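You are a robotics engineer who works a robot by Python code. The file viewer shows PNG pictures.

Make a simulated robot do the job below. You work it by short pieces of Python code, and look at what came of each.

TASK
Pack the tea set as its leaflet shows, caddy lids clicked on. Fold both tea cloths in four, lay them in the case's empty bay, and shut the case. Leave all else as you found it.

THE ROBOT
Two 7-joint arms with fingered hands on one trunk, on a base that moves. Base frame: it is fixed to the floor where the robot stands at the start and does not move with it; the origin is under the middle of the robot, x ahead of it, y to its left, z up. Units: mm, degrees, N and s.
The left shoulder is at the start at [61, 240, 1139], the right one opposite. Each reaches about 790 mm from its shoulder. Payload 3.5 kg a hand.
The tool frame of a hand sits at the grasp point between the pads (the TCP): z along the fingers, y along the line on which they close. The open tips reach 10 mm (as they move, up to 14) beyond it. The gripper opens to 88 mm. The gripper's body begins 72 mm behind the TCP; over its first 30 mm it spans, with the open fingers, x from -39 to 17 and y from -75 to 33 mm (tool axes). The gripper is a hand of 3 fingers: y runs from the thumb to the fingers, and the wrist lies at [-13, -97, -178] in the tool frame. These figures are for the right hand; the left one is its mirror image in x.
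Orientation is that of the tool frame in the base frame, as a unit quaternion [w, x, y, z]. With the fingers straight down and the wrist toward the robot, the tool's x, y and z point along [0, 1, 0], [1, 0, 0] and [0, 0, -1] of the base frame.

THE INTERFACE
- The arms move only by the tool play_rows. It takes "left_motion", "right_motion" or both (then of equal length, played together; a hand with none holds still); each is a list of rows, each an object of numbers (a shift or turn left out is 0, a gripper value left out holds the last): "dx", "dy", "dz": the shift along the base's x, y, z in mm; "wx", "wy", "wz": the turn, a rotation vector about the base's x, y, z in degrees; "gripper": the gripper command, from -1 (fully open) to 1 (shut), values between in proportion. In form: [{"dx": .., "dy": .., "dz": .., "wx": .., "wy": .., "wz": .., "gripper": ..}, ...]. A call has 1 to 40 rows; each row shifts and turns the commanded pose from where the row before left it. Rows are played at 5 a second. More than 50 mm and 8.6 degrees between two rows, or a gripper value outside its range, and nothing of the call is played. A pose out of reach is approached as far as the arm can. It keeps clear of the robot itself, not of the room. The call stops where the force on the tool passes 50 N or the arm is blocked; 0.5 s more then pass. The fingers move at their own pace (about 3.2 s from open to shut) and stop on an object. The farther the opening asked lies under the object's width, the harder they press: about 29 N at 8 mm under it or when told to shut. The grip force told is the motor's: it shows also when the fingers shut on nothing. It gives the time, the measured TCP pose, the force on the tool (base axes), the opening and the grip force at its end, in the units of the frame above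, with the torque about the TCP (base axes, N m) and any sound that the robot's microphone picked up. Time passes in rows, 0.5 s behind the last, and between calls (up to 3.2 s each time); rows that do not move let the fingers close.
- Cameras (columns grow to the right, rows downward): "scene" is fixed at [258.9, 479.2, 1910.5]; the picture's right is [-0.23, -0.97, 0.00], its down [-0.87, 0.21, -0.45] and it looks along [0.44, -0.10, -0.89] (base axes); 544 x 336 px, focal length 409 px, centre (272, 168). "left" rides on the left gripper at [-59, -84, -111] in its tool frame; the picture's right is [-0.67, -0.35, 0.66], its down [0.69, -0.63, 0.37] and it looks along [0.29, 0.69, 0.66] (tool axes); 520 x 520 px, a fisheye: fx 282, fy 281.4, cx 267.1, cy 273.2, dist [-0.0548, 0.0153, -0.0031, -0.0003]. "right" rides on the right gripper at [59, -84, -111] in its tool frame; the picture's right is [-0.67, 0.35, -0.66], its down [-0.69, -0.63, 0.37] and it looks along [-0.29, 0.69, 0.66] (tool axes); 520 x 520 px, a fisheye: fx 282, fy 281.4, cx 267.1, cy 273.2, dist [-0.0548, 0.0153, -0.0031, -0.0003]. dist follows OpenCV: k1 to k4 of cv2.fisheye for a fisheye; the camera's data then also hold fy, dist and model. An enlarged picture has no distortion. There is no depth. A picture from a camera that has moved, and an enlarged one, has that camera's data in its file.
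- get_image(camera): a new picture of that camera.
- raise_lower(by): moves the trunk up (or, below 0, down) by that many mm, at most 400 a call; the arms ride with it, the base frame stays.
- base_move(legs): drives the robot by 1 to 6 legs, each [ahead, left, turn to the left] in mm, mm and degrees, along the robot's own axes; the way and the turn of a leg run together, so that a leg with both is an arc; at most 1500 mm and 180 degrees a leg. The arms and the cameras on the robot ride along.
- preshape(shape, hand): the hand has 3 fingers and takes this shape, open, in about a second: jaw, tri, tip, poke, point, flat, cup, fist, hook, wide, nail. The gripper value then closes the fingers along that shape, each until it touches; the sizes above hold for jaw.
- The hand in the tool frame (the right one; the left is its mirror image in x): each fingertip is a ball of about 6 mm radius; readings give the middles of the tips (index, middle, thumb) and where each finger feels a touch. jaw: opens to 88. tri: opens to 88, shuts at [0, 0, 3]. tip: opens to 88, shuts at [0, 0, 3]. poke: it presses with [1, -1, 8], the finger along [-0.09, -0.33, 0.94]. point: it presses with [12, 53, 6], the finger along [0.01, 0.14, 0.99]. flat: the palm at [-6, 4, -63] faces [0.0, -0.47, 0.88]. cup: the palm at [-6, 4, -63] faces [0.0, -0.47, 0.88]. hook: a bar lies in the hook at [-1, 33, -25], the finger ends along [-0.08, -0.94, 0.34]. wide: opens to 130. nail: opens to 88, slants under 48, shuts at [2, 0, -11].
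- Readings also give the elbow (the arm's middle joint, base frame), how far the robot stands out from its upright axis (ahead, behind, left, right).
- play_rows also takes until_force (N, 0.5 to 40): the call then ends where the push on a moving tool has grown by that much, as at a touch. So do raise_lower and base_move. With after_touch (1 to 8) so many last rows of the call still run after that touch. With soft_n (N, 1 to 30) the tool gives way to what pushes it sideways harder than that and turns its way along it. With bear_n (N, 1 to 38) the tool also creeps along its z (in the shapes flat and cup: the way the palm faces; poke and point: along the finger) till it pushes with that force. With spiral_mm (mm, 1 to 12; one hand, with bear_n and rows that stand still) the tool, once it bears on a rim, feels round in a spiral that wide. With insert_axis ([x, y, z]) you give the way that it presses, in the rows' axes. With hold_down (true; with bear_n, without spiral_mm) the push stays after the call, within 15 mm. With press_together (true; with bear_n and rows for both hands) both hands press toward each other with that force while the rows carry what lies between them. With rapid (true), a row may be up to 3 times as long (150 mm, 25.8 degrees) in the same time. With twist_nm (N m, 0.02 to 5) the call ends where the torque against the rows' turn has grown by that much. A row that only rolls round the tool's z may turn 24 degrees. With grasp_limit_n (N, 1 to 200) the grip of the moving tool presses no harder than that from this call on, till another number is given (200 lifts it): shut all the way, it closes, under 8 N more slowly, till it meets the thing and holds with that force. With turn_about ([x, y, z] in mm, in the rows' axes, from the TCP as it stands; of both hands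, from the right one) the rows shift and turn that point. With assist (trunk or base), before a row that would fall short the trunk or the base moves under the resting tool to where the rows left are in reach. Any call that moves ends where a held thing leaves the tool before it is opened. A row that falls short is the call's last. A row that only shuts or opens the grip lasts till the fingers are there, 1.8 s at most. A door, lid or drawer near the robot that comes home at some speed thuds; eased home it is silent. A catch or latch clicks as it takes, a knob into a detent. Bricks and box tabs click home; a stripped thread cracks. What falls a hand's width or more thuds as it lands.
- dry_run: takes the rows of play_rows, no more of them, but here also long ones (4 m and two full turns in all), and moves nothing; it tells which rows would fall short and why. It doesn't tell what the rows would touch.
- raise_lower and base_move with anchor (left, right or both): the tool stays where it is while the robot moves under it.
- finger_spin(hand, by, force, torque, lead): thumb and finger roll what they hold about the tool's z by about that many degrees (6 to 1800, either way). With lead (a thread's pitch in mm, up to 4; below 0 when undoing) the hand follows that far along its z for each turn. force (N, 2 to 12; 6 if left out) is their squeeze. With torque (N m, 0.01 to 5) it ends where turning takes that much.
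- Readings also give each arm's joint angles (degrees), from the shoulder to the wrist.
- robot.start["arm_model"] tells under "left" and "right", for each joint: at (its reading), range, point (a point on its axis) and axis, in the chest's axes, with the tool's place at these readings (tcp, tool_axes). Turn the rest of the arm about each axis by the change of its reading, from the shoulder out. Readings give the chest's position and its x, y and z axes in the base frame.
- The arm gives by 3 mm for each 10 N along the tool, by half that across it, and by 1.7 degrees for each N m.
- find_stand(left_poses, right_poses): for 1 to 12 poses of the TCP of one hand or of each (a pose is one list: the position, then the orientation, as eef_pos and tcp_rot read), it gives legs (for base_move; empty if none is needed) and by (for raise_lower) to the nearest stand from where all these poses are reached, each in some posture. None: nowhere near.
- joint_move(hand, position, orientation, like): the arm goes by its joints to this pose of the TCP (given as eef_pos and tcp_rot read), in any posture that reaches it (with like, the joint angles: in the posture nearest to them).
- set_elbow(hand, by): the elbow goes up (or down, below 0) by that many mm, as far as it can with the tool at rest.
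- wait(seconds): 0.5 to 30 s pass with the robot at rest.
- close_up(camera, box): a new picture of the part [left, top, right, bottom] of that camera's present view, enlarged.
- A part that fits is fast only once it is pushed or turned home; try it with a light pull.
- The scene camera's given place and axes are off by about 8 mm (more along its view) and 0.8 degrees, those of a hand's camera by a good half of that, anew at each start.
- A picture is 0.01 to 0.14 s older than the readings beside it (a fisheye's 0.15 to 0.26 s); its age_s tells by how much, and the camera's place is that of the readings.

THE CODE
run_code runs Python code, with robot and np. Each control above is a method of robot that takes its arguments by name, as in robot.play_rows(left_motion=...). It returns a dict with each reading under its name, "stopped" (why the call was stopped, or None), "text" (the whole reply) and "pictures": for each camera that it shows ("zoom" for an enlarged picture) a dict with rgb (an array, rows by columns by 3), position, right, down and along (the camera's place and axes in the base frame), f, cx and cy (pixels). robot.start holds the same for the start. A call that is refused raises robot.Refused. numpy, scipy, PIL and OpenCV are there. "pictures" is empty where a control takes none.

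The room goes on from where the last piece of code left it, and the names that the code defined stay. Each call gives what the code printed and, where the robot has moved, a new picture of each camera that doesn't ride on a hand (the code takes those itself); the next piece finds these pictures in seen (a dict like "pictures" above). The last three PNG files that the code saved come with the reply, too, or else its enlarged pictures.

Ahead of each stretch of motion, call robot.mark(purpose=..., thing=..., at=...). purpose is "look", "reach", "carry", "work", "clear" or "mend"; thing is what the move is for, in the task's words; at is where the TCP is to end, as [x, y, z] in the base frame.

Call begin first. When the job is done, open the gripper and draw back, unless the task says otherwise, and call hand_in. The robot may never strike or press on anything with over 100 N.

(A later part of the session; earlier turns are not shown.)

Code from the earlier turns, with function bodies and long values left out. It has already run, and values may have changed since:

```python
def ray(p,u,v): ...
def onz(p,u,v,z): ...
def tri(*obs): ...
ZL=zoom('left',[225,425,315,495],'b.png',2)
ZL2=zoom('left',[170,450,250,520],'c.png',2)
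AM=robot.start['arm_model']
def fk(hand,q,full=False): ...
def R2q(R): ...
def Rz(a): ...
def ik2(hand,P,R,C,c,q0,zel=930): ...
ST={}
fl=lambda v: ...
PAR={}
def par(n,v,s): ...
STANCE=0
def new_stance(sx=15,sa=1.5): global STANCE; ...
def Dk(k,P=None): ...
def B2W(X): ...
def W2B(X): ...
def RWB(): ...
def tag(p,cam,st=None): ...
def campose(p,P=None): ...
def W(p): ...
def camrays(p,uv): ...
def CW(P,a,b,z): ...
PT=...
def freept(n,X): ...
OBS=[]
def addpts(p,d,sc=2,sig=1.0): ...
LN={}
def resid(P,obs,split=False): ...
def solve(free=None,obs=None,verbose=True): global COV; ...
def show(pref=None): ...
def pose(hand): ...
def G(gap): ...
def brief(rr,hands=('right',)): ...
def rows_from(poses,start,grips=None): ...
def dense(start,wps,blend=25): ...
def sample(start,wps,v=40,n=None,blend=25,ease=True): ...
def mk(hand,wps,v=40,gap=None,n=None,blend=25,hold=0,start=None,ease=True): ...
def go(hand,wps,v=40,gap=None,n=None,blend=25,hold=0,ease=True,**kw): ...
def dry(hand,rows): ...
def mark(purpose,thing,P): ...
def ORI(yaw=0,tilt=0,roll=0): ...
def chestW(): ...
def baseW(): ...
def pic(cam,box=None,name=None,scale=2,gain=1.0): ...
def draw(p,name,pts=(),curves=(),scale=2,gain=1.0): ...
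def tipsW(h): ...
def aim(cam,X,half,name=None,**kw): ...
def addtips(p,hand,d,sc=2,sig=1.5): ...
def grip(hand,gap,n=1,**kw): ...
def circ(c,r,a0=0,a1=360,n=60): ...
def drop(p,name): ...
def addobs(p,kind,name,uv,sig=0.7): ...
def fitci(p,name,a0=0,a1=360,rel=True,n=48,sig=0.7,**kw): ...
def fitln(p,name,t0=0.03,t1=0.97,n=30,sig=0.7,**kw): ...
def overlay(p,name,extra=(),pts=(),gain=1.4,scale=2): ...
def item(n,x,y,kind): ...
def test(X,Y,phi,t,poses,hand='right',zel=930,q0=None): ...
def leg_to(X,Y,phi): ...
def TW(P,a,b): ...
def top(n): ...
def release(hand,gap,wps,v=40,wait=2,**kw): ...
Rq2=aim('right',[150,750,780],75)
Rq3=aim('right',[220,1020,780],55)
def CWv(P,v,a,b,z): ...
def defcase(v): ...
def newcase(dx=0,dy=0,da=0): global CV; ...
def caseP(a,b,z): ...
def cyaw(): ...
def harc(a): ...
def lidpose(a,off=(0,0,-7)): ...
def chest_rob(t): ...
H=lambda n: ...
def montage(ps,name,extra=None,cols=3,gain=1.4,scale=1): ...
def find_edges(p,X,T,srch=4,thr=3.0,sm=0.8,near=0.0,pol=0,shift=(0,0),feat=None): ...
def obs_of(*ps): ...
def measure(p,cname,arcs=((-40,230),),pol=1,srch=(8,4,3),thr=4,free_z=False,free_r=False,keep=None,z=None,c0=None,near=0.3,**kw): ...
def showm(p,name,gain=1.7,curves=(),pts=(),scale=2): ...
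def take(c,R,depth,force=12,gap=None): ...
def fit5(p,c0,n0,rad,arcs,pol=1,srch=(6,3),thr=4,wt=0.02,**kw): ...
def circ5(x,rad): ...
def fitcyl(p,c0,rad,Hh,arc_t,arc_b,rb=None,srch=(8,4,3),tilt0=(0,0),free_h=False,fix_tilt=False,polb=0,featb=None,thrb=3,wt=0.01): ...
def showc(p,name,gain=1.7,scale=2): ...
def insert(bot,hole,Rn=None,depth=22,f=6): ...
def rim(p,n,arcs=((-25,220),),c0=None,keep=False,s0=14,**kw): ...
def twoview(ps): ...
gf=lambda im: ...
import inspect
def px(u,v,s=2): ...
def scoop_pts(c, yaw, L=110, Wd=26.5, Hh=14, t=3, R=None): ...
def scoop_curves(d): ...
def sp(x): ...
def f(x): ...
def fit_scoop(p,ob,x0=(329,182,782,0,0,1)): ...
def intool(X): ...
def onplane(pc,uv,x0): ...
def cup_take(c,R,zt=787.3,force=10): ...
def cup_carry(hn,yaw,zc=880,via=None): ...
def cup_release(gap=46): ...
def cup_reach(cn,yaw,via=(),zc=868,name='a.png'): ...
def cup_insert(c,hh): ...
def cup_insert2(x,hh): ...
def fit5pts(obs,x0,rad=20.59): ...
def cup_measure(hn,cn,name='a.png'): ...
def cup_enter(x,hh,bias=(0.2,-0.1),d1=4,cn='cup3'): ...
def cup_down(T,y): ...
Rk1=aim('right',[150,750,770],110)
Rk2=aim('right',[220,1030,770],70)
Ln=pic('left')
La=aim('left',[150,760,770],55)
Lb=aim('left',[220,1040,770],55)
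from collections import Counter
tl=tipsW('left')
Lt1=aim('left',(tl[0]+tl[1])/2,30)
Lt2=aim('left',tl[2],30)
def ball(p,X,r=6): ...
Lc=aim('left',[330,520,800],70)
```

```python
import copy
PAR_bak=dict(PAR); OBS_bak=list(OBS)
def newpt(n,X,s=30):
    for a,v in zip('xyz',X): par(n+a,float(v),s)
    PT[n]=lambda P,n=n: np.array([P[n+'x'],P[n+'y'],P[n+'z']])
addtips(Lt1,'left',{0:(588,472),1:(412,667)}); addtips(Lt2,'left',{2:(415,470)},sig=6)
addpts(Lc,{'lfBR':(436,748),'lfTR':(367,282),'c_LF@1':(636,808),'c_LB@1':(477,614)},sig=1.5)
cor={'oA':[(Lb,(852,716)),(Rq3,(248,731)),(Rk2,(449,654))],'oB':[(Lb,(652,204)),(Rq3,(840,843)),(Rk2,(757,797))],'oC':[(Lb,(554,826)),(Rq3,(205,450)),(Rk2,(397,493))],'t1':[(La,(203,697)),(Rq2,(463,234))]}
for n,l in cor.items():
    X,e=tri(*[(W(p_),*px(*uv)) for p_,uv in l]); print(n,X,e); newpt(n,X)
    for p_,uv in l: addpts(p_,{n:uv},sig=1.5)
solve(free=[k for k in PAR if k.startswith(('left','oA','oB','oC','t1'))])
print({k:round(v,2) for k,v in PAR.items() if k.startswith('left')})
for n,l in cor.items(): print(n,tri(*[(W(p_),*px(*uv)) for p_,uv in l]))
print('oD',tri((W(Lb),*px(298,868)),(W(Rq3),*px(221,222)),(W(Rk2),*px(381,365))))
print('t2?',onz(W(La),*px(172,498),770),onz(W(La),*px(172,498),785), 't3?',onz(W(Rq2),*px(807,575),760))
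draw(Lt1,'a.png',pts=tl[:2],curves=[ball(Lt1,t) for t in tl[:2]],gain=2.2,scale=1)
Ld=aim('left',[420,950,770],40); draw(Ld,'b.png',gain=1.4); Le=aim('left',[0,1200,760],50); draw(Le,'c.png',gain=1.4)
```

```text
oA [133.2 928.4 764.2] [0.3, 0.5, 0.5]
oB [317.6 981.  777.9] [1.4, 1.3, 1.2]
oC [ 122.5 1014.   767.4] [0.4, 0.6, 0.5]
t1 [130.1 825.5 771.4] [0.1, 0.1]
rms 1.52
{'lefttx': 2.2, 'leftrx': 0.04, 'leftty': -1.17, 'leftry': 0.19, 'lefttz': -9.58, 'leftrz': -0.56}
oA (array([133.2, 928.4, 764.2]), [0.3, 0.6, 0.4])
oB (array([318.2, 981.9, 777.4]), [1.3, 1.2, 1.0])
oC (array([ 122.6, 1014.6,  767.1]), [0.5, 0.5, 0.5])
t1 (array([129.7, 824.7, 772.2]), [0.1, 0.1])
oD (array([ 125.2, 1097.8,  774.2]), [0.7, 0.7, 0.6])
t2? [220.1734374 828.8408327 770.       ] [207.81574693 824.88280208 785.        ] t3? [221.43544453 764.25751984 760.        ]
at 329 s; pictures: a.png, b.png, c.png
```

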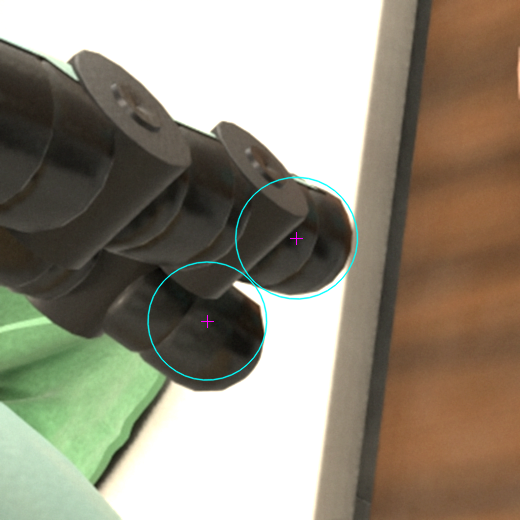

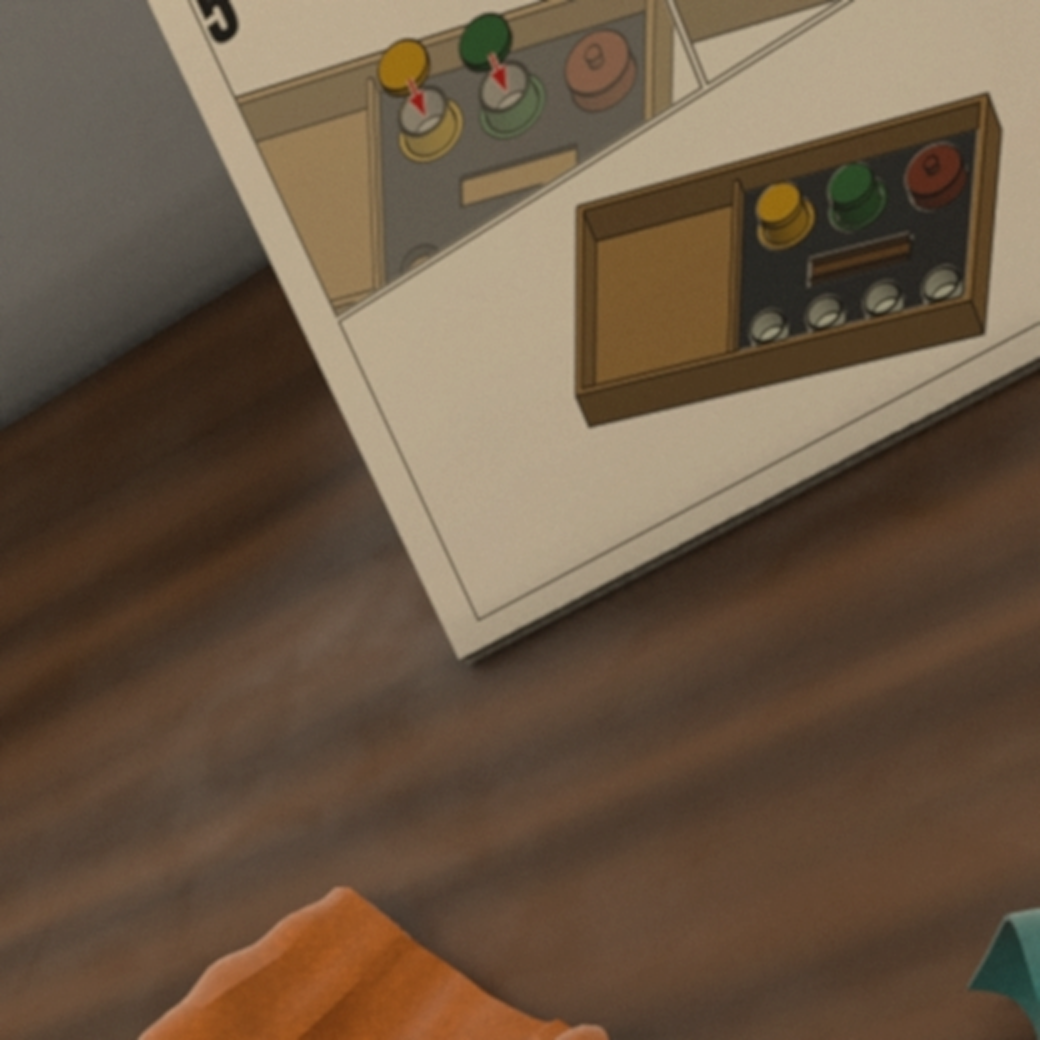

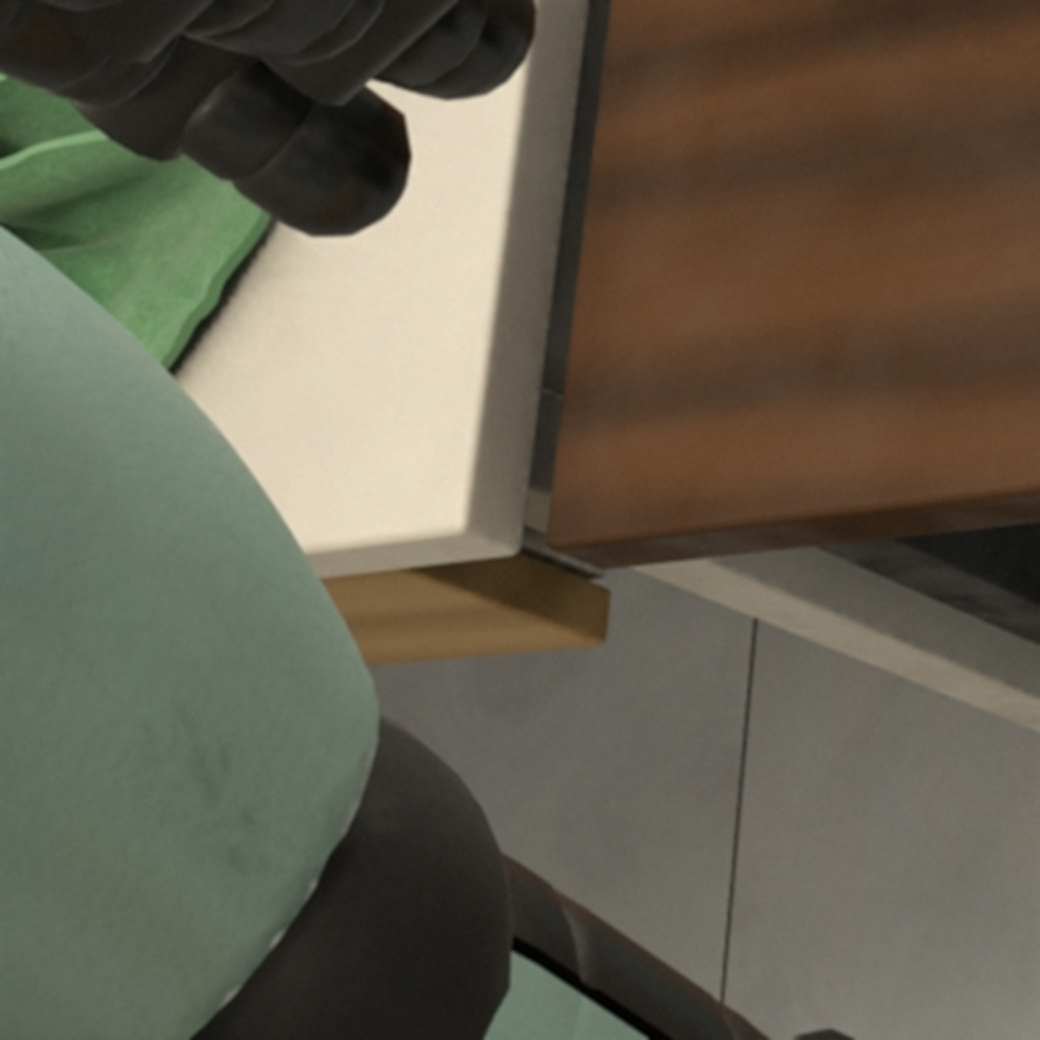

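```python
l=[(Ld,(459,658)),(Rk2,(838,916)),(Rk1,(846,676))]
X,e=tri(*[(W(p_),*px(*uv)) for p_,uv in l]); print('lfBL',X,e); newpt('lfBL',X,2)
for p_,uv in l: addpts(p_,{'lfBL':uv},sig=1.5)
X=onz(W(Le),*px(545,545),757); print('t_LF',X); newpt('t_LF',X,3); addpts(Le,{'t_LF':(545,545)},sig=2)
print(ST['trunk travel'] if 'trunk travel' in ST else [k for k in ST], chestW()[1].round(), baseW())
for (X,t) in ((-330,7),(-300,7),(-330,-50)):
    Y=780
    pr=[('near',(50,660,768),ORI(10)),('far',(360,660,768),ORI(10)),('hang',(300,660,1060),ORI(10)),('hangN',(150,660,1080),ORI(10)),('f2a',(120,900,768),ORI(80)),('f2b',(120,640,768),ORI(80)),('f2c',(280,900,768),ORI(80)),('bay',(380,410,790),ORI(0))]
    test(X,Y,0,t,pr,'right')
```

```text
lfBL [397.2 955.3 762.6] [2.1, 1.1, 1.2]
t_LF [ -12.60157575 1192.04901836  757.        ]
['stopped', 'text', 'time_s', 'left_eef_pos', 'left_tcp_rot', 'left_force', 'left_wrist_torque', 'left_finger_gap', 'left_grip_force', 'left_shape', 'left_fingertips', 'left_joint angles', 'left_elbow', 'right_eef_pos', 'right_tcp_rot', 'right_force', 'right_wrist_torque', 'right_finger_gap', 'right_grip_force', 'right_shape', 'right_fingertips', 'right_joint angles', 'right_elbow', 'trunk travel left (down, up)', 'robot x, y, heading', 'stands out', 'chest position', 'chest axes', 'cut short', 'left_mean force', 'right_mean force', "right joints allow a turn about the tool's z of", 'right_touch', 'right hand out of reach, approached as far as the arm can', 'stopped in row 4 (right hand)', 'stopped in row 3 (right hand)', 'stopped in row 8 (right hand)', 'stopped in row 6 (right hand)', 'stopped in row 5 (right hand)', 'heard', 'stopped in row 7 (right hand)'] [-277.  307. 1150.] [-285.29904674  296.43363062   35.35945241]
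stand -330 780 0 7 [-268.  549. 1164.]
   near [27, 43, -54, 127, 36, -95, 91] 0.0 [-153.  366.  930.]
   far [68, 21, -55, 40, 59, -50, 41] 0.0 [  13.  520. 1021.]
   hang [87, 47, -55, 84, 90, -93, 71] 0.0 [  21.  424. 1165.]
   hangN [90, 64, -57, 122, 102, -104, 100] 0.0 [ -22.  360. 1203.]
   f2a [64, 15, -68, 76, 80, -57, 1] 0.0 [ -6. 545. 987.]
   f2b [38, 46, -42, 97, 97, -70, -23] 0.0 [-104.  359.  969.]
   f2c [82, -5, -81, 11, 136, -50, -55] 19.4 [  -2.  672. 1051.]
   bay [72, 33, -60, 11, 102, -42, -4] 0.6 [  19.  470. 1059.]
stand -300 780 0 7 [-238.  549. 1164.]
   near [25, 45, -57, 132, 34, -98, 95] 0.0 [-135.  359.  930.]
   far [62, 27, -54, 57, 54, -57, 51] 0.0 [  28.  483. 1005.]
   hang [86, 51, -54, 93, 91, -96, 77] 0.0 [  42.  407. 1164.]
   hangN [93, 67, -59, 128, 104, -103, 105] 0.0 [-1.000e+00  3.520e+02  1.218e+03]
   f2a [62, 17, -69, 83, 75, -58, 9] 0.0 [ 19. 534. 980.]
   f2b [35, 50, -44, 105, 94, -67, -20] 0.0 [-91. 344. 972.]
   f2c [81, -6, -70, 11, 125, -55, -51] 6.0 [  25.  676. 1050.]
   bay [56, 42, -36, 45, 69, -53, 21] 0.0 [1.000e+00 3.980e+02 1.022e+03]
stand -330 780 0 -50 [-247.  549. 1100.]
   near [46, 53, -63, 139, 51, -107, 111] 0.0 [-75. 346. 930.]
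   far [71, 32, -53, 63, 61, -66, 54] 0.0 [ 30. 470. 971.]
   hang [95, 49, -48, 86, 98, -105, 76] 0.0 [  41.  425. 1124.]
   hangN [106, 69, -59, 121, 114, -106, 101] 0.0 [ -15.  360. 1192.]
   f2a [74, 22, -69, 89, 82, -61, 15] 0.0 [ 36. 527. 962.]
   f2b [45, 56, -43, 110, 101, -70, -13] 0.0 [-78. 330. 948.]
   f2c [89, -4, -42, 14, 101, -67, -42] 0.0 [  28.  674. 1016.]
   bay [64, 47, -34, 51, 72, -62, 26] 0.0 [ -4. 386. 983.]
at 329 s; pictures: none, as the robot has not moved
```

```python
b=baseW(); Mb=Rz(b[2])
def rob2W(x,y,z): return np.r_[b[:2],0]+Mb@[x,y,z]
p,R=pose('right')
tg=rob2W(400,-215,965); Rt=ORI(b[2]+25)
wps=[(p+[-2,3,50],R),(tg,Rt)]
rows=mk('right',wps,v=35,gap=40); dry('right',rows)
mark('clear','cup',tg)
r=brief(robot.play_rows(right_motion=rows))
leg=leg_to(-305,770,0); print(leg)
# where the hands and the base pass on the arc
for s_ in (0.25,0.5,0.75,1):
    a=np.radians(leg[2]*s_); V=np.array([[np.sin(a),-(1-np.cos(a))],[1-np.cos(a),np.sin(a)]])/np.radians(leg[2])
    c_=b[:2]+Mb[:2,:2]@V@leg[:2]; M_=Rz(b[2]+leg[2]*s_)
    print(c_.round(),round(b[2]+leg[2]*s_),(c_+(M_@[400,-215,0])[:2]).round(),(c_+(M_@[394,336,0])[:2]).round())
print(ST['stands out'])
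```

```text
every row is in reach
right fingertips at the last pose, as now bent (base frame): [[535.0, 333.0, 962.0], [549.0, 329.0, 962.0], [524.0, 276.0, 963.0]]
t=330.7 stop=None
 right: W[165.7 352.7 965.2] rot[ 0.1  0.4 60.3] F[-1.7 -0.9 -1.2] gap 40.4 grip 0.1 elbow [ 144.   -6. 1043.] q[31, 66, -14, 139, 90, -99, 67]
  > right joints allow a turn about the tool's z of: [60.0, -120.0]
[127.05643432355727, 464.5189786508063, -35.35945241208995]
[-318.  412.] 27 [136. 398.] [-115.  889.]
[-332.  532.] 18 [114. 448.] [-59. 971.]
[-328.  652.] 9 [101. 501.] [  10. 1044.]
[-305.  770.] 0 [ 95. 555.] [  89. 1106.]
[460.0, 250.0, 600.0, 570.0]
at 331 s; pictures: scene
```

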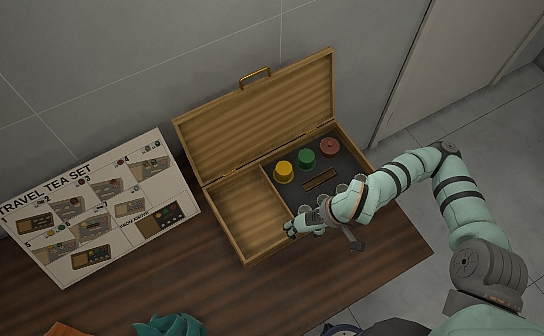

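```python
mark('reach','tea cloth',[95,555,965])
r=brief(robot.base_move(legs=[leg]),('left','right')); new_stance(12,1.2); print(baseW())
LM=['lfBL','lfBR','lfTR','c_LF@1','c_LB@1','t_LF','oA','t1','b_LF@1']
Ra_=aim('right',[400,720,800],130); draw(Ra_,'a.png',pts=[PT[k](PAR) for k in LM],gain=1.5)
La_=aim('left',[250,850,770],110); draw(La_,'b.png',pts=[PT[k](PAR) for k in LM],gain=1.4)
```

```text
t=333.4 stop=None
 left: W[  95.2 1101.2 1159.4] rot[-0.3 -0.2 -1.1] F[ 1.6  0.  -0.5] gap 87.6 grip 0.1 elbow [-199. 1296. 1235.] q[18, 104, 25, 125, 126, -99, 76]
 right: W[ 93.2 549.  965.4] rot[ 0.1  0.4 24. ] F[-1.  -0.3 -1.2] gap 40.4 grip 0.0 elbow [-138.  268. 1042.] q[30, 66, -14, 140, 90, -99, 67]
[-303.95246578  771.20607081   -1.04054759]
at 333 s; pictures: scene, a.png, b.png
```

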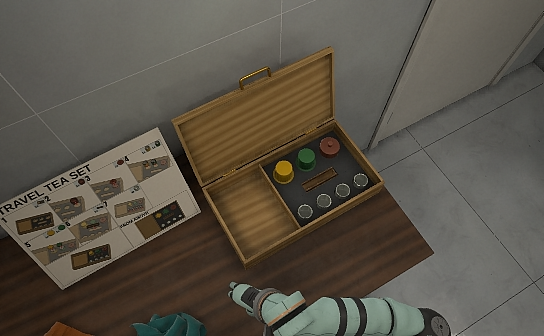

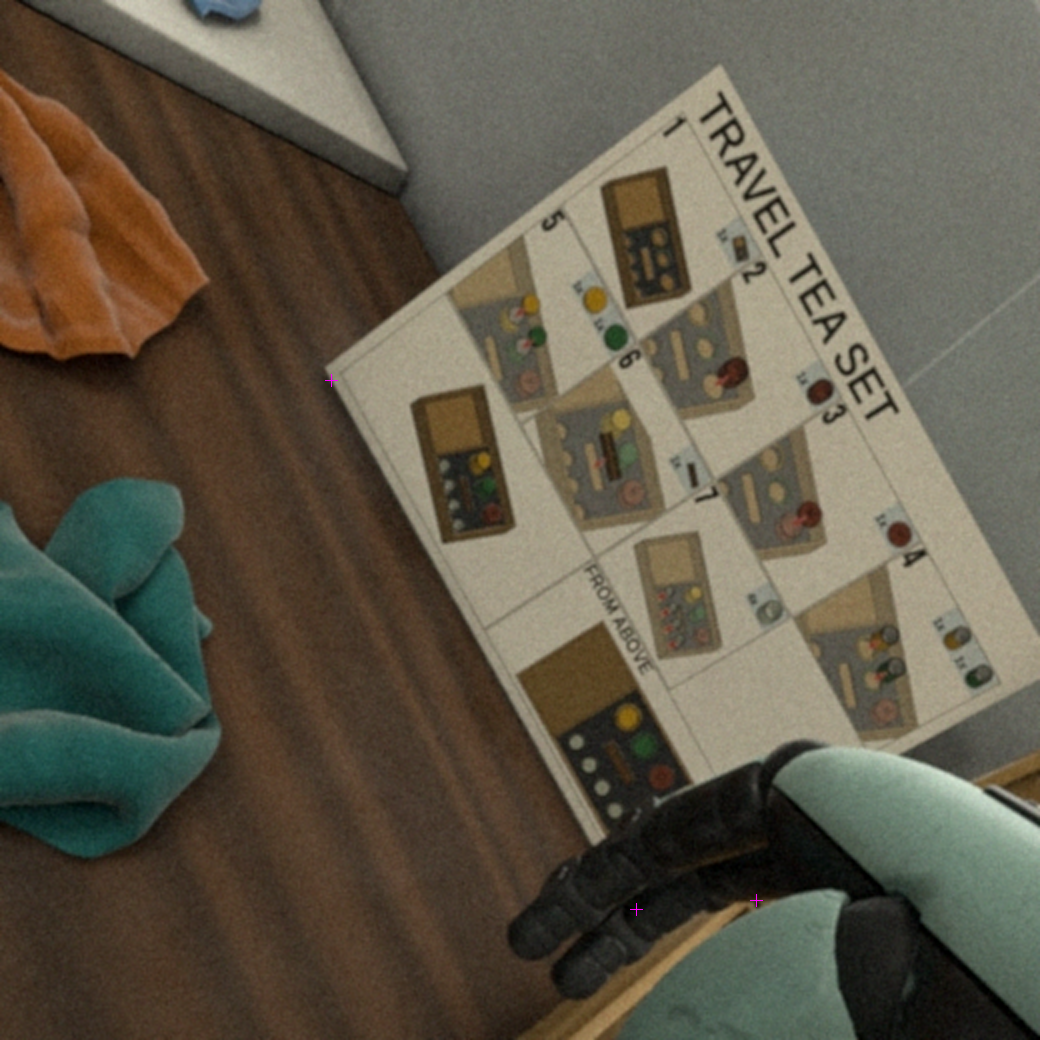

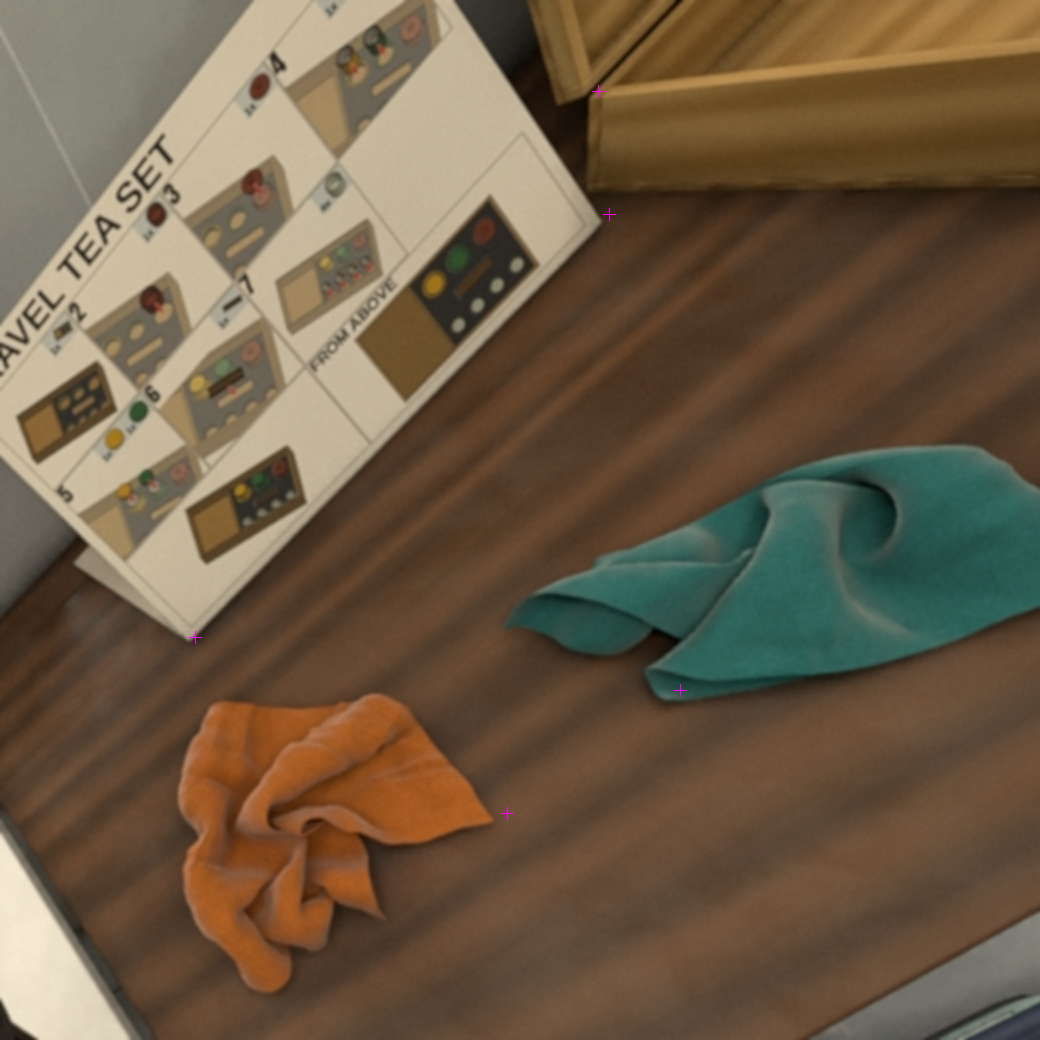

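```python
addpts(Ra_,{'lfBL':(325,371),'oB':(208,281)},sig=1.5)
addpts(La_,{'lfBL':(188,641),'lfBR':(603,224),'c_LB@1':(589,97),'oA':(494,823),'oC':(386,920)},sig=1.5)
Rb_=aim('right',PT['c_LF@1'](PAR),90)
solve(free=[k for k in PAR if k.startswith((f'D{STANCE}','left','oA','oB','oC','t1','lfBL'))]); print(baseW(),{k:round(v,2) for k,v in PAR.items() if k.startswith(('left',f'D{STANCE}'))})
draw(Rb_,'c.png',pts=[PT[k](PAR) for k in LM+['i_LF@1']],gain=1.5)
Lz=aim('left',[160,760,775],50); draw(Lz,'a.png',gain=1.5,pts=[PT['t1'](PAR)])
Rz_=aim('right',[160,760,775],75); draw(Rz_,'b.png',gain=1.6,pts=[PT['t1'](PAR)])
```

```text
rms 1.52
[-303.06194681  761.19556147   -0.8796209 ] {'lefttx': 2.16, 'leftrx': -0.01, 'leftty': -1.4, 'leftry': 0.19, 'lefttz': -9.82, 'leftrz': -0.55, 'D3x': 8.81, 'D3y': 11.9, 'D3a': 2.52}
at 333 s; pictures: c.png, a.png, b.png
```

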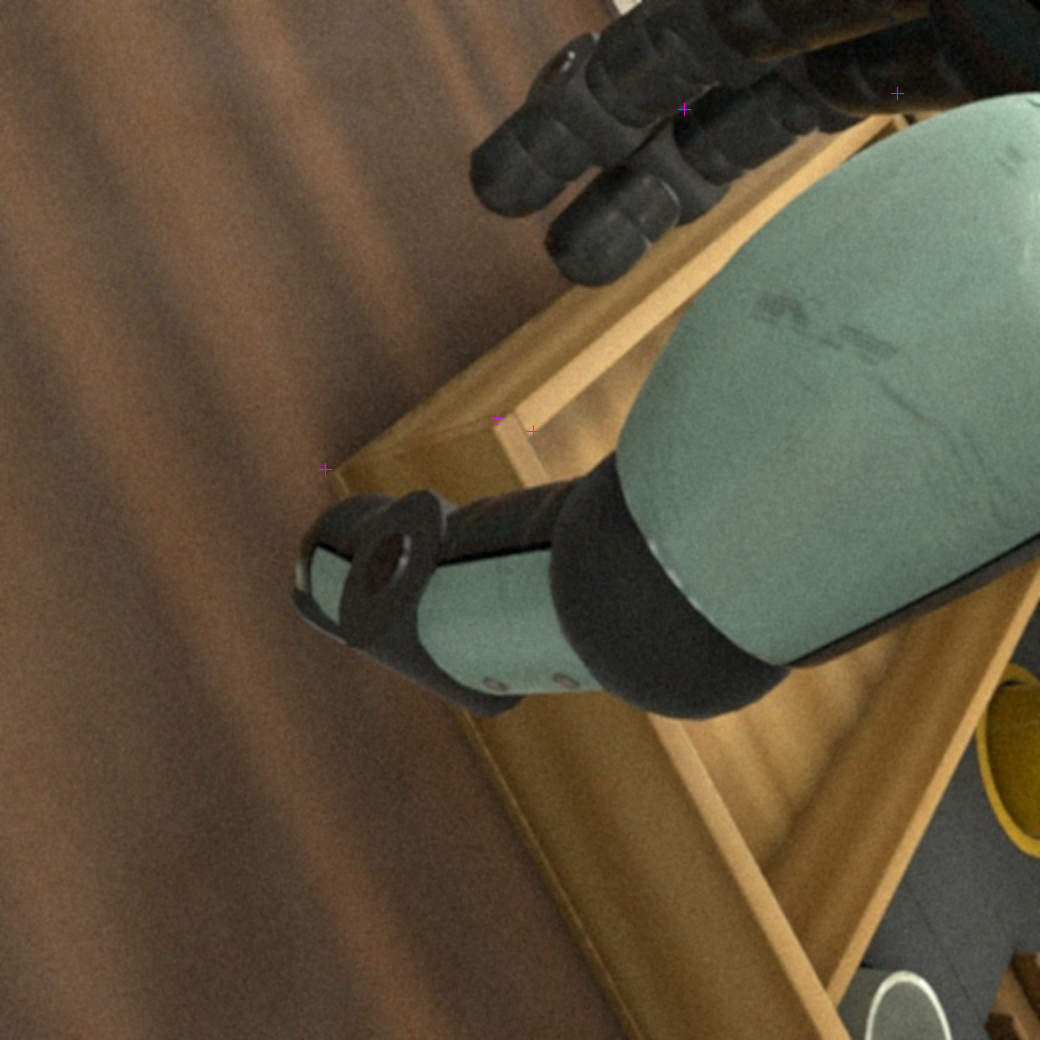

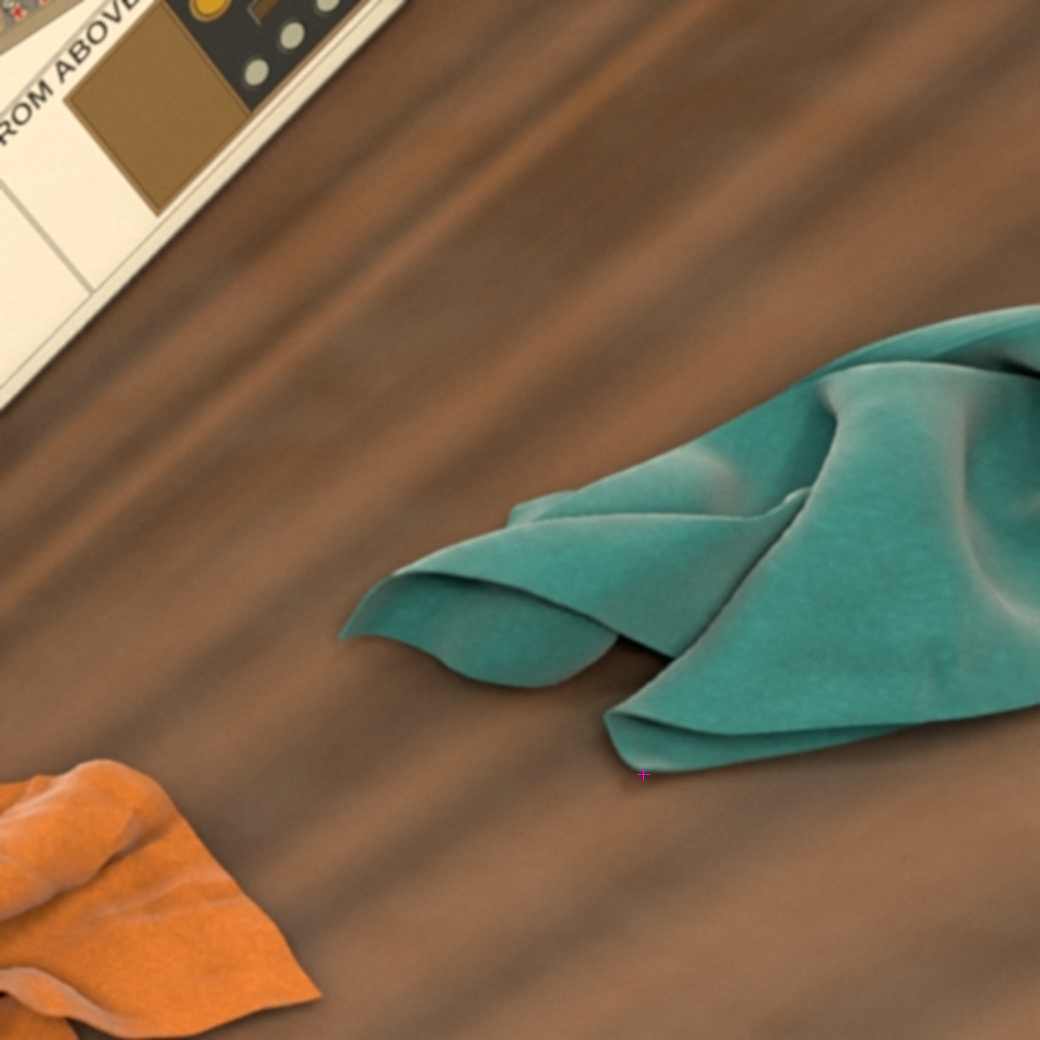

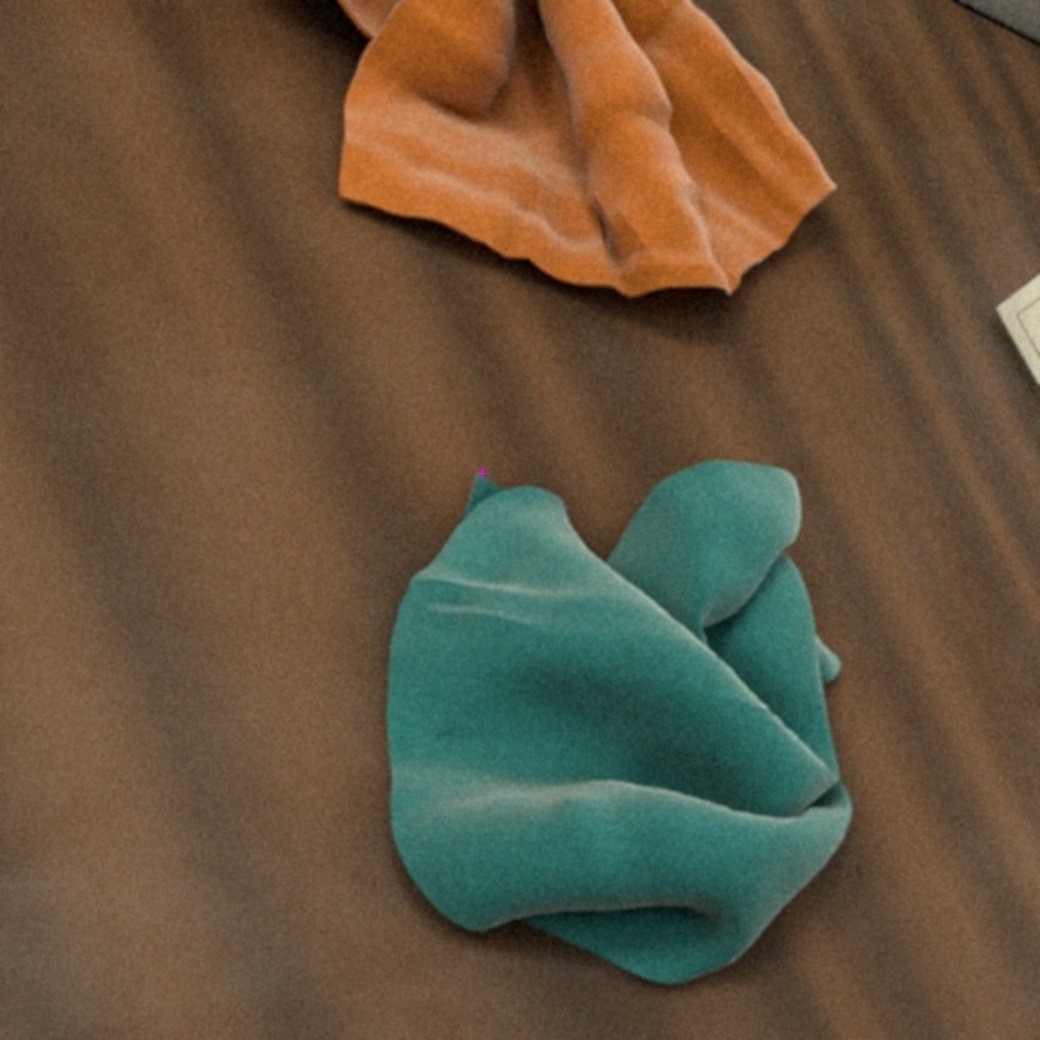

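```python
addpts(Rb_,{'c_LF@1':(492,428),'i_LF@1':(529,437)},sig=2); addpts(Rz_,{'oA':(339,197),'oB':(837,187),'lfBL':(996,311),'t1':(479,473)},sig=1.5); addpts(Lz,{'oA':(322,996)},sig=1.5)
solve(free=[k for k in PAR if k.startswith((f'D{STANCE}','left','oA','oB','oC','t1','lfBL'))]); print(baseW())
def T3(*l): 
    X,e=tri(*[(W(p_),*px(*uv)) for p_,uv in l]); return X,e
print('T2',T3((Lz,(339,640)),(La,(172,498))))
print('arch',T3((Lz,(392,574)),(La,(197,456)),(Rz_,(792,470))))
print('apex',T3((Rz_,(838,778)),(La,(580,424)),(Rq2,(741,715))))
print('T1 curl',T3((Lz,(607,713)),(La,(227,643))))
Lz2=aim('left',[215,825,775],18); draw(Lz2,'a.png',gain=1.6)
Lz3=aim('left',[130,820,775],18); draw(Lz3,'b.png',gain=1.6)
```

```text
rms 1.52
[-3.01987949e+02  7.59762234e+02 -7.03922733e-01]
T2 (array([221. , 828.6, 769.6]), [0.8, 0.8])
arch (array([214.1, 813.4, 797.3]), [1.9, 2.1, 1.2])
apex (array([181.3, 706.7, 787.3]), [1.7, 1.2, 1.7])
T1 curl (array([148.5, 814.5, 773.6]), [1.0, 1.0])
at 333 s; pictures: a.png, b.png
```

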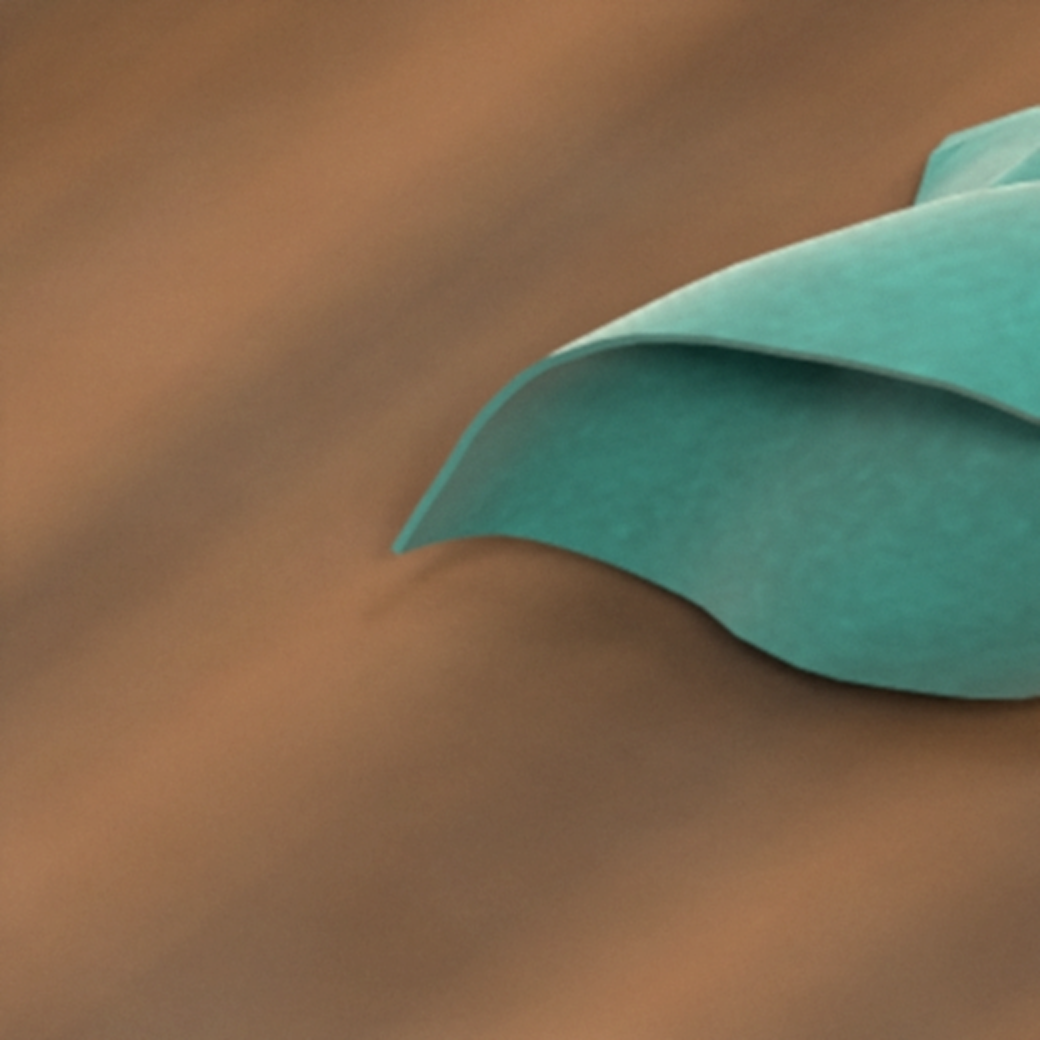

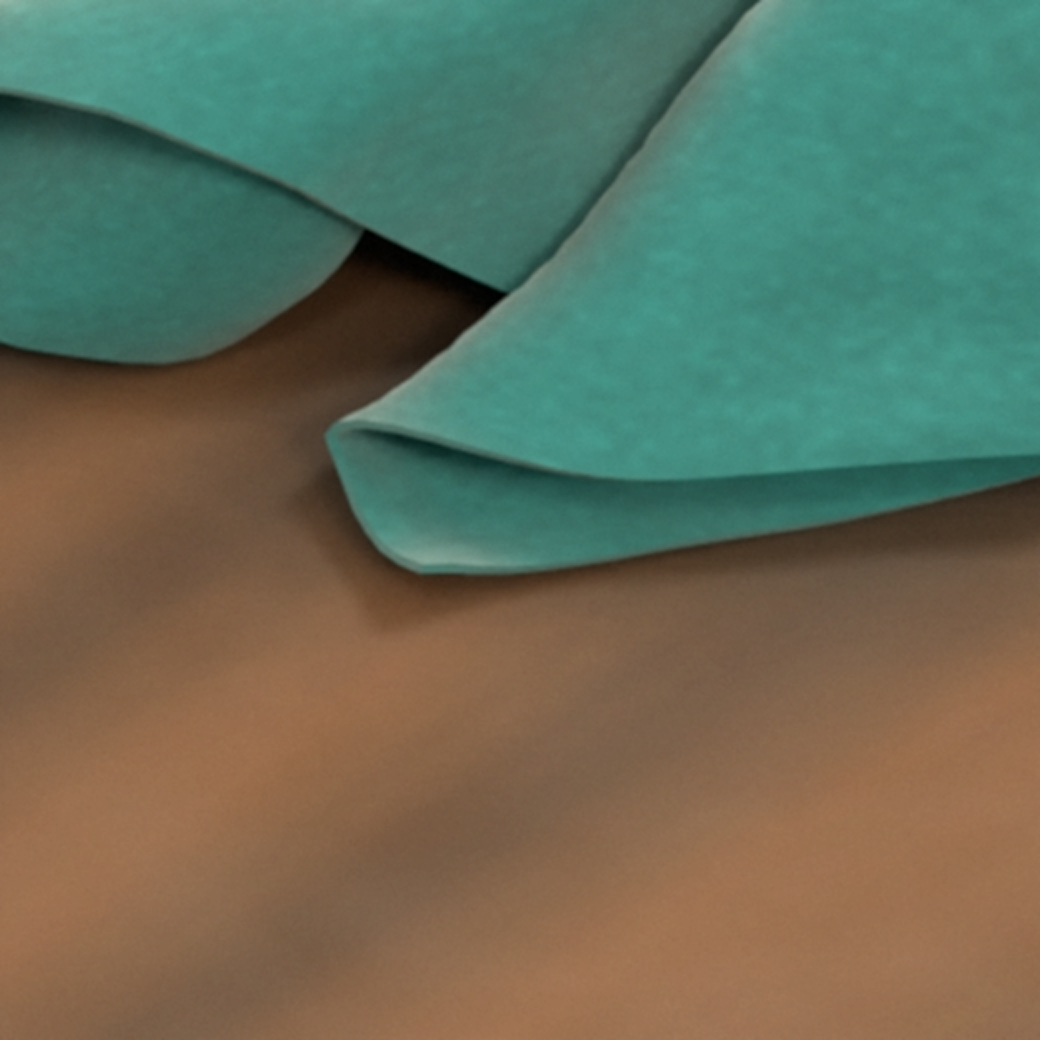

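```python
Cc,cc_=chestW()
PT2=np.array([217,815.5,774.]); RT2=ORI(-22); Hv=PT2+[-10,8,125]
q,e,a,el=ik2('left',Hv,RT2,Cc,cc_,[60,55,35,90,-55,90,-70],1020); print(q.round(),e,a,el.round())
q0=np.array(ST['left_joint angles'])
for s_ in np.linspace(0,1,9):
    pp,Rq_,pts=fk('left',q0+(q-q0)*s_,True); print((Cc@pp+cc_).round(),(Cc@pts[3]+cc_).round(),(Cc@Rq_)[:,2].round(2))
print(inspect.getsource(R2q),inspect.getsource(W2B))
```

```text
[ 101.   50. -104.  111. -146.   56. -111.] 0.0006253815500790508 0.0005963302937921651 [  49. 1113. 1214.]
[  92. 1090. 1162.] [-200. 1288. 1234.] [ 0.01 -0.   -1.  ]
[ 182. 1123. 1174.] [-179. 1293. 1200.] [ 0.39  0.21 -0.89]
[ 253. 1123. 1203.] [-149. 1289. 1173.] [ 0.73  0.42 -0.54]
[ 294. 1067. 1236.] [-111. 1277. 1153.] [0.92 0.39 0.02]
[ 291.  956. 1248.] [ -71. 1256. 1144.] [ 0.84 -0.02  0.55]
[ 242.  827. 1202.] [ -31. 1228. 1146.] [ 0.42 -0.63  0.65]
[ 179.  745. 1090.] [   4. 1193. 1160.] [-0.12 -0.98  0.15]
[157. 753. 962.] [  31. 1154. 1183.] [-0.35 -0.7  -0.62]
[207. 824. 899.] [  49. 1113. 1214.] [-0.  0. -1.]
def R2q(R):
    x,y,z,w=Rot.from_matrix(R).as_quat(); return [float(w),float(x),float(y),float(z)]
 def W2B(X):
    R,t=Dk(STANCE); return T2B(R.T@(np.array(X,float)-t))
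at 333 s; pictures: none, as the robot has not moved
```

```python
qr=np.array(ST['right_joint angles']); pr_,Rr_,ptsr=fk('right',qr,True); print(pr_.round(),ptsr[3].round(),Rr_.round(2).tolist())
import itertools
best=[]
for sg in itertools.product((1,-1),repeat=5):
    s_=np.array([1,1,sg[0],1,sg[1],sg[2],sg[3]]); s_[0]=sg[4]
    pl,Rl,ptsl=fk('left',qr*s_,True); best.append((np.linalg.norm(pl*[1,-1,1]-pr_)+np.linalg.norm(ptsl[3]*[1,-1,1]-ptsr[3]),s_.tolist(),pl.round().tolist()))
print(sorted(best)[:3])
for q0_ in ([60,55,35,90,-55,90,-70],[60,55,-35,90,-55,90,-70],[60,55,35,90,55,-90,70],[60,55,-35,90,55,-90,70]):
    q,e,a,el=ik2('left',Hv,RT2,Cc,cc_,q0_,950); print(q.round(),round(e,1),round(a,1),el.round())
```

```text
[ 406. -220. -130.] [ 174. -501.  -86.] [[-0.42, 0.9, 0.13], [0.91, 0.42, 0.0], [-0.05, 0.12, -0.99]]
[(np.float64(5.686064506997763), [1, 1, 1, 1, 1, 1, 1], [406.0, 217.0, -129.0]), (np.float64(61.61651216222512), [1, 1, 1, 1, 1, 1, -1], [450.0, 243.0, -99.0]), (np.float64(158.42782964326446), [1, 1, 1, 1, -1, -1, 1], [264.0, 158.0, -129.0])]
[ 101.   50. -104.  111. -146.   56. -111.] 0.0 0.0 [  49. 1113. 1214.]
[ 101.   50. -104.  111. -146.   56. -111.] 0.0 0.0 [  49. 1113. 1214.]
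[  52.   34.  -41.  110.   66. -102.   73.] 0.0 0.0 [  -5. 1112.  985.]
[ 66.  46. -61. 111.  68. -86.  82.] 0.0 0.0 [  22. 1141. 1063.]
at 333 s; pictures: none, as the robot has not moved
```

```python
wps=[(PT2+[-25,45,160],RT2),(PT2+[0,0,48],RT2)]
rows=mk('left',wps,v=42,gap=38,hold=2); dry('left',rows)
mark('reach','tea cloth',PT2)
r=brief(robot.play_rows(left_motion=rows),('left',))
Lh=aim('left',[200,815,775],80); draw(Lh,'a.png',pts=[[221,828.6,769.6],PT['t1'](PAR),PT2-[0,0,3]],gain=1.4)
```

```text
every row is in reach
left fingertips at the last pose, as now bent (base frame): [[520.0, 758.0, 823.0], [524.0, 772.0, 822.0], [424.0, 779.0, 824.0]]
t=338.1 stop=None
 left: W[215.7 812.1 824.4] rot[  0.2  -0.1 -22. ] F[ 0.7 -1.2 -1.4] gap 38.8 grip 0.0 elbow [ -17. 1106.  970.] q[50, 33, -49, 103, 53, -86, 69]
  > left_mean force: [0.08, 0.25, -0.29]
  > right_mean force: [-0.24, -0.03, -1.1]
  > left joints allow a turn about the tool's z of: [150.0, -90.0]
at 338 s; pictures: scene, a.png
```

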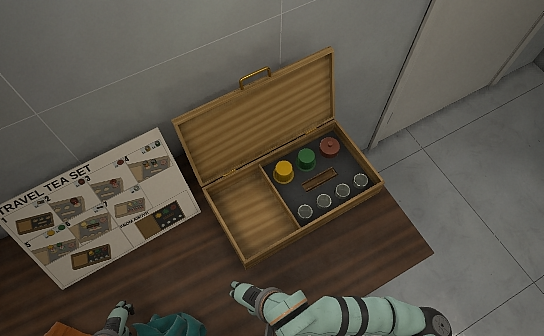

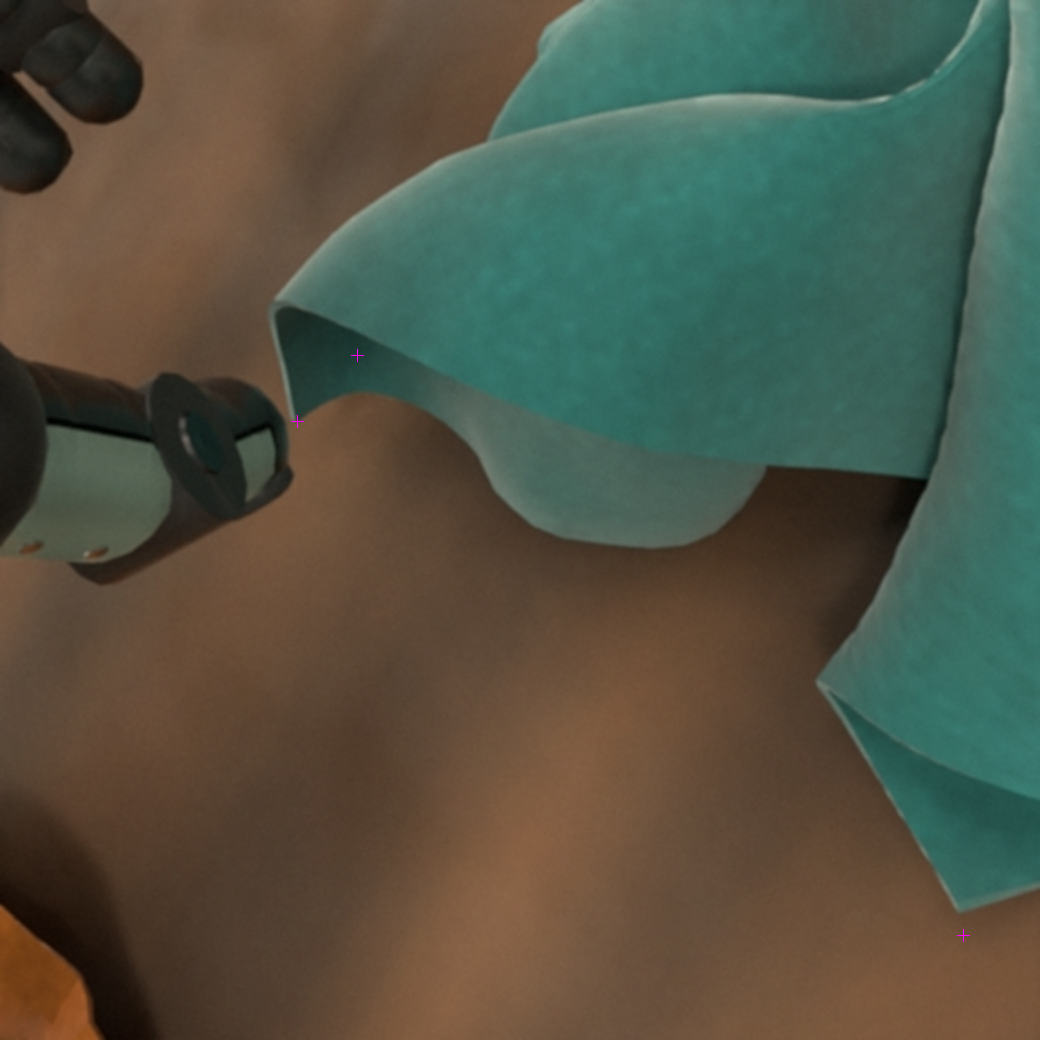

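```python
def curve3(pa,la,pb,lb,n=200):
    lb=np.array(lb,float); s=np.r_[0,np.cumsum(np.linalg.norm(np.diff(lb,axis=0),axis=1))]; t=np.linspace(0,s[-1],n)
    B=np.stack([np.interp(t,s,lb[:,k]) for k in range(2)],1); wa,wb=W(pa),W(pb); rb=[ray(wb,*px(*b)) for b in B]; out=[]
    for a in la:
        o,d=ray(wa,*px(*a)); best=None
        for o2,d2 in rb:
            nn=np.cross(d,d2); e=abs((o2-o)@nn)/np.linalg.norm(nn)
            if best is None or e<best[0]: best=(e,o+d*(np.cross(o2-o,d2)@nn)/(nn@nn))
        out.append(best[1]); print(a,best[1].round(1),round(best[0],1))
    return np.array(out)
print(T3((Lh,(294,424)),(Lz2,(398,552))), T3((Lh,(960,911)),(Lz3,(420,572)),(Rz_,(479,473))))
e1=curve3(Lh,[(286,375),(272,312),(290,302),(360,335),(470,388),(650,452),(920,478)],Lz2,[(398,552),(440,490),(480,420),(540,362),(640,338),(800,355),(950,385),(1040,422)])
e2=curve3(Lh,[(330,401),(370,393),(430,412),(475,450),(530,525),(640,547)],Lz2,[(398,552),(450,539),(505,535),(600,557),(700,605),(740,638),(830,678),(960,697),(1040,697)])
```

```text
(array([220.5, 828.7, 771.4]), [0.4, 0.4]) (array([130.5, 823.8, 772.5]), [0.8, 0.6, 0.9])
(286, 375) [220.9 822.6 777.6] 0.0
(272, 312) [209.5 812.2 803. ] 0.0
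(290, 302) [221.7 813.  784.2] 0.0
(360, 335) [195.8 807.8 805.3] 0.1
(470, 388) [180.6 805.4 806.2] 0.1
(650, 452) [167.3 801.7 792.4] 12.9
(920, 478) [148.5 790.1 781. ] 35.4
(330, 401) [217.8 823.2 770. ] 0.1
(370, 393) [214.8 819.4 766.8] 0.0
(430, 412) [206.6 816.8 764.7] 0.1
(475, 450) [197.8 817.1 765.6] 0.1
(530, 525) [184.7 819.8 769.5] 0.1
(640, 547) [173.6 814.4 766. ] 0.1
at 338 s; pictures: none, as the robot has not moved
```

```python
PT2=np.array([218.3,816.5,776.5]); RT2=ORI(-25)
r=go('left',[(PT2+[0,5,18],RT2),(PT2,RT2)],v=16,blend=6,until_force=7)
Lh1=aim('left',PT2,80); draw(Lh1,'b.png',gain=1.4)
r=grip('left',0,n=2)
Lh2=aim('left',PT2,80); draw(Lh2,'a.png',gain=1.4)
```

```text
t=340.6 stop=None
 left: W[218.  816.4 777. ] rot[  0.3   0.2 -24.8] F[ 0.5  0.2 -0.5] gap 38.8 grip 0.0 elbow [ -28. 1106.  957.] q[47, 32, -52, 97, 48, -76, 61]
  > left joints allow a turn about the tool's z of: [120.0, -100.0]
t=343.6 stop=None
 left: W[218.2 816.6 776.7] rot[  0.1   0.2 -24.8] F[ 0.4  0.5 -0.7] gap 0.0 grip 29.2 elbow [ -28. 1106.  957.] q[47, 32, -52, 97, 48, -76, 61]
  > left_mean force: [0.24, 0.74, -0.26]
  > right_mean force: [-0.26, -0.04, -1.11]
  > left joints allow a turn about the tool's z of: [120.0, -100.0]
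at 344 s; pictures: scene, b.png, a.png
```

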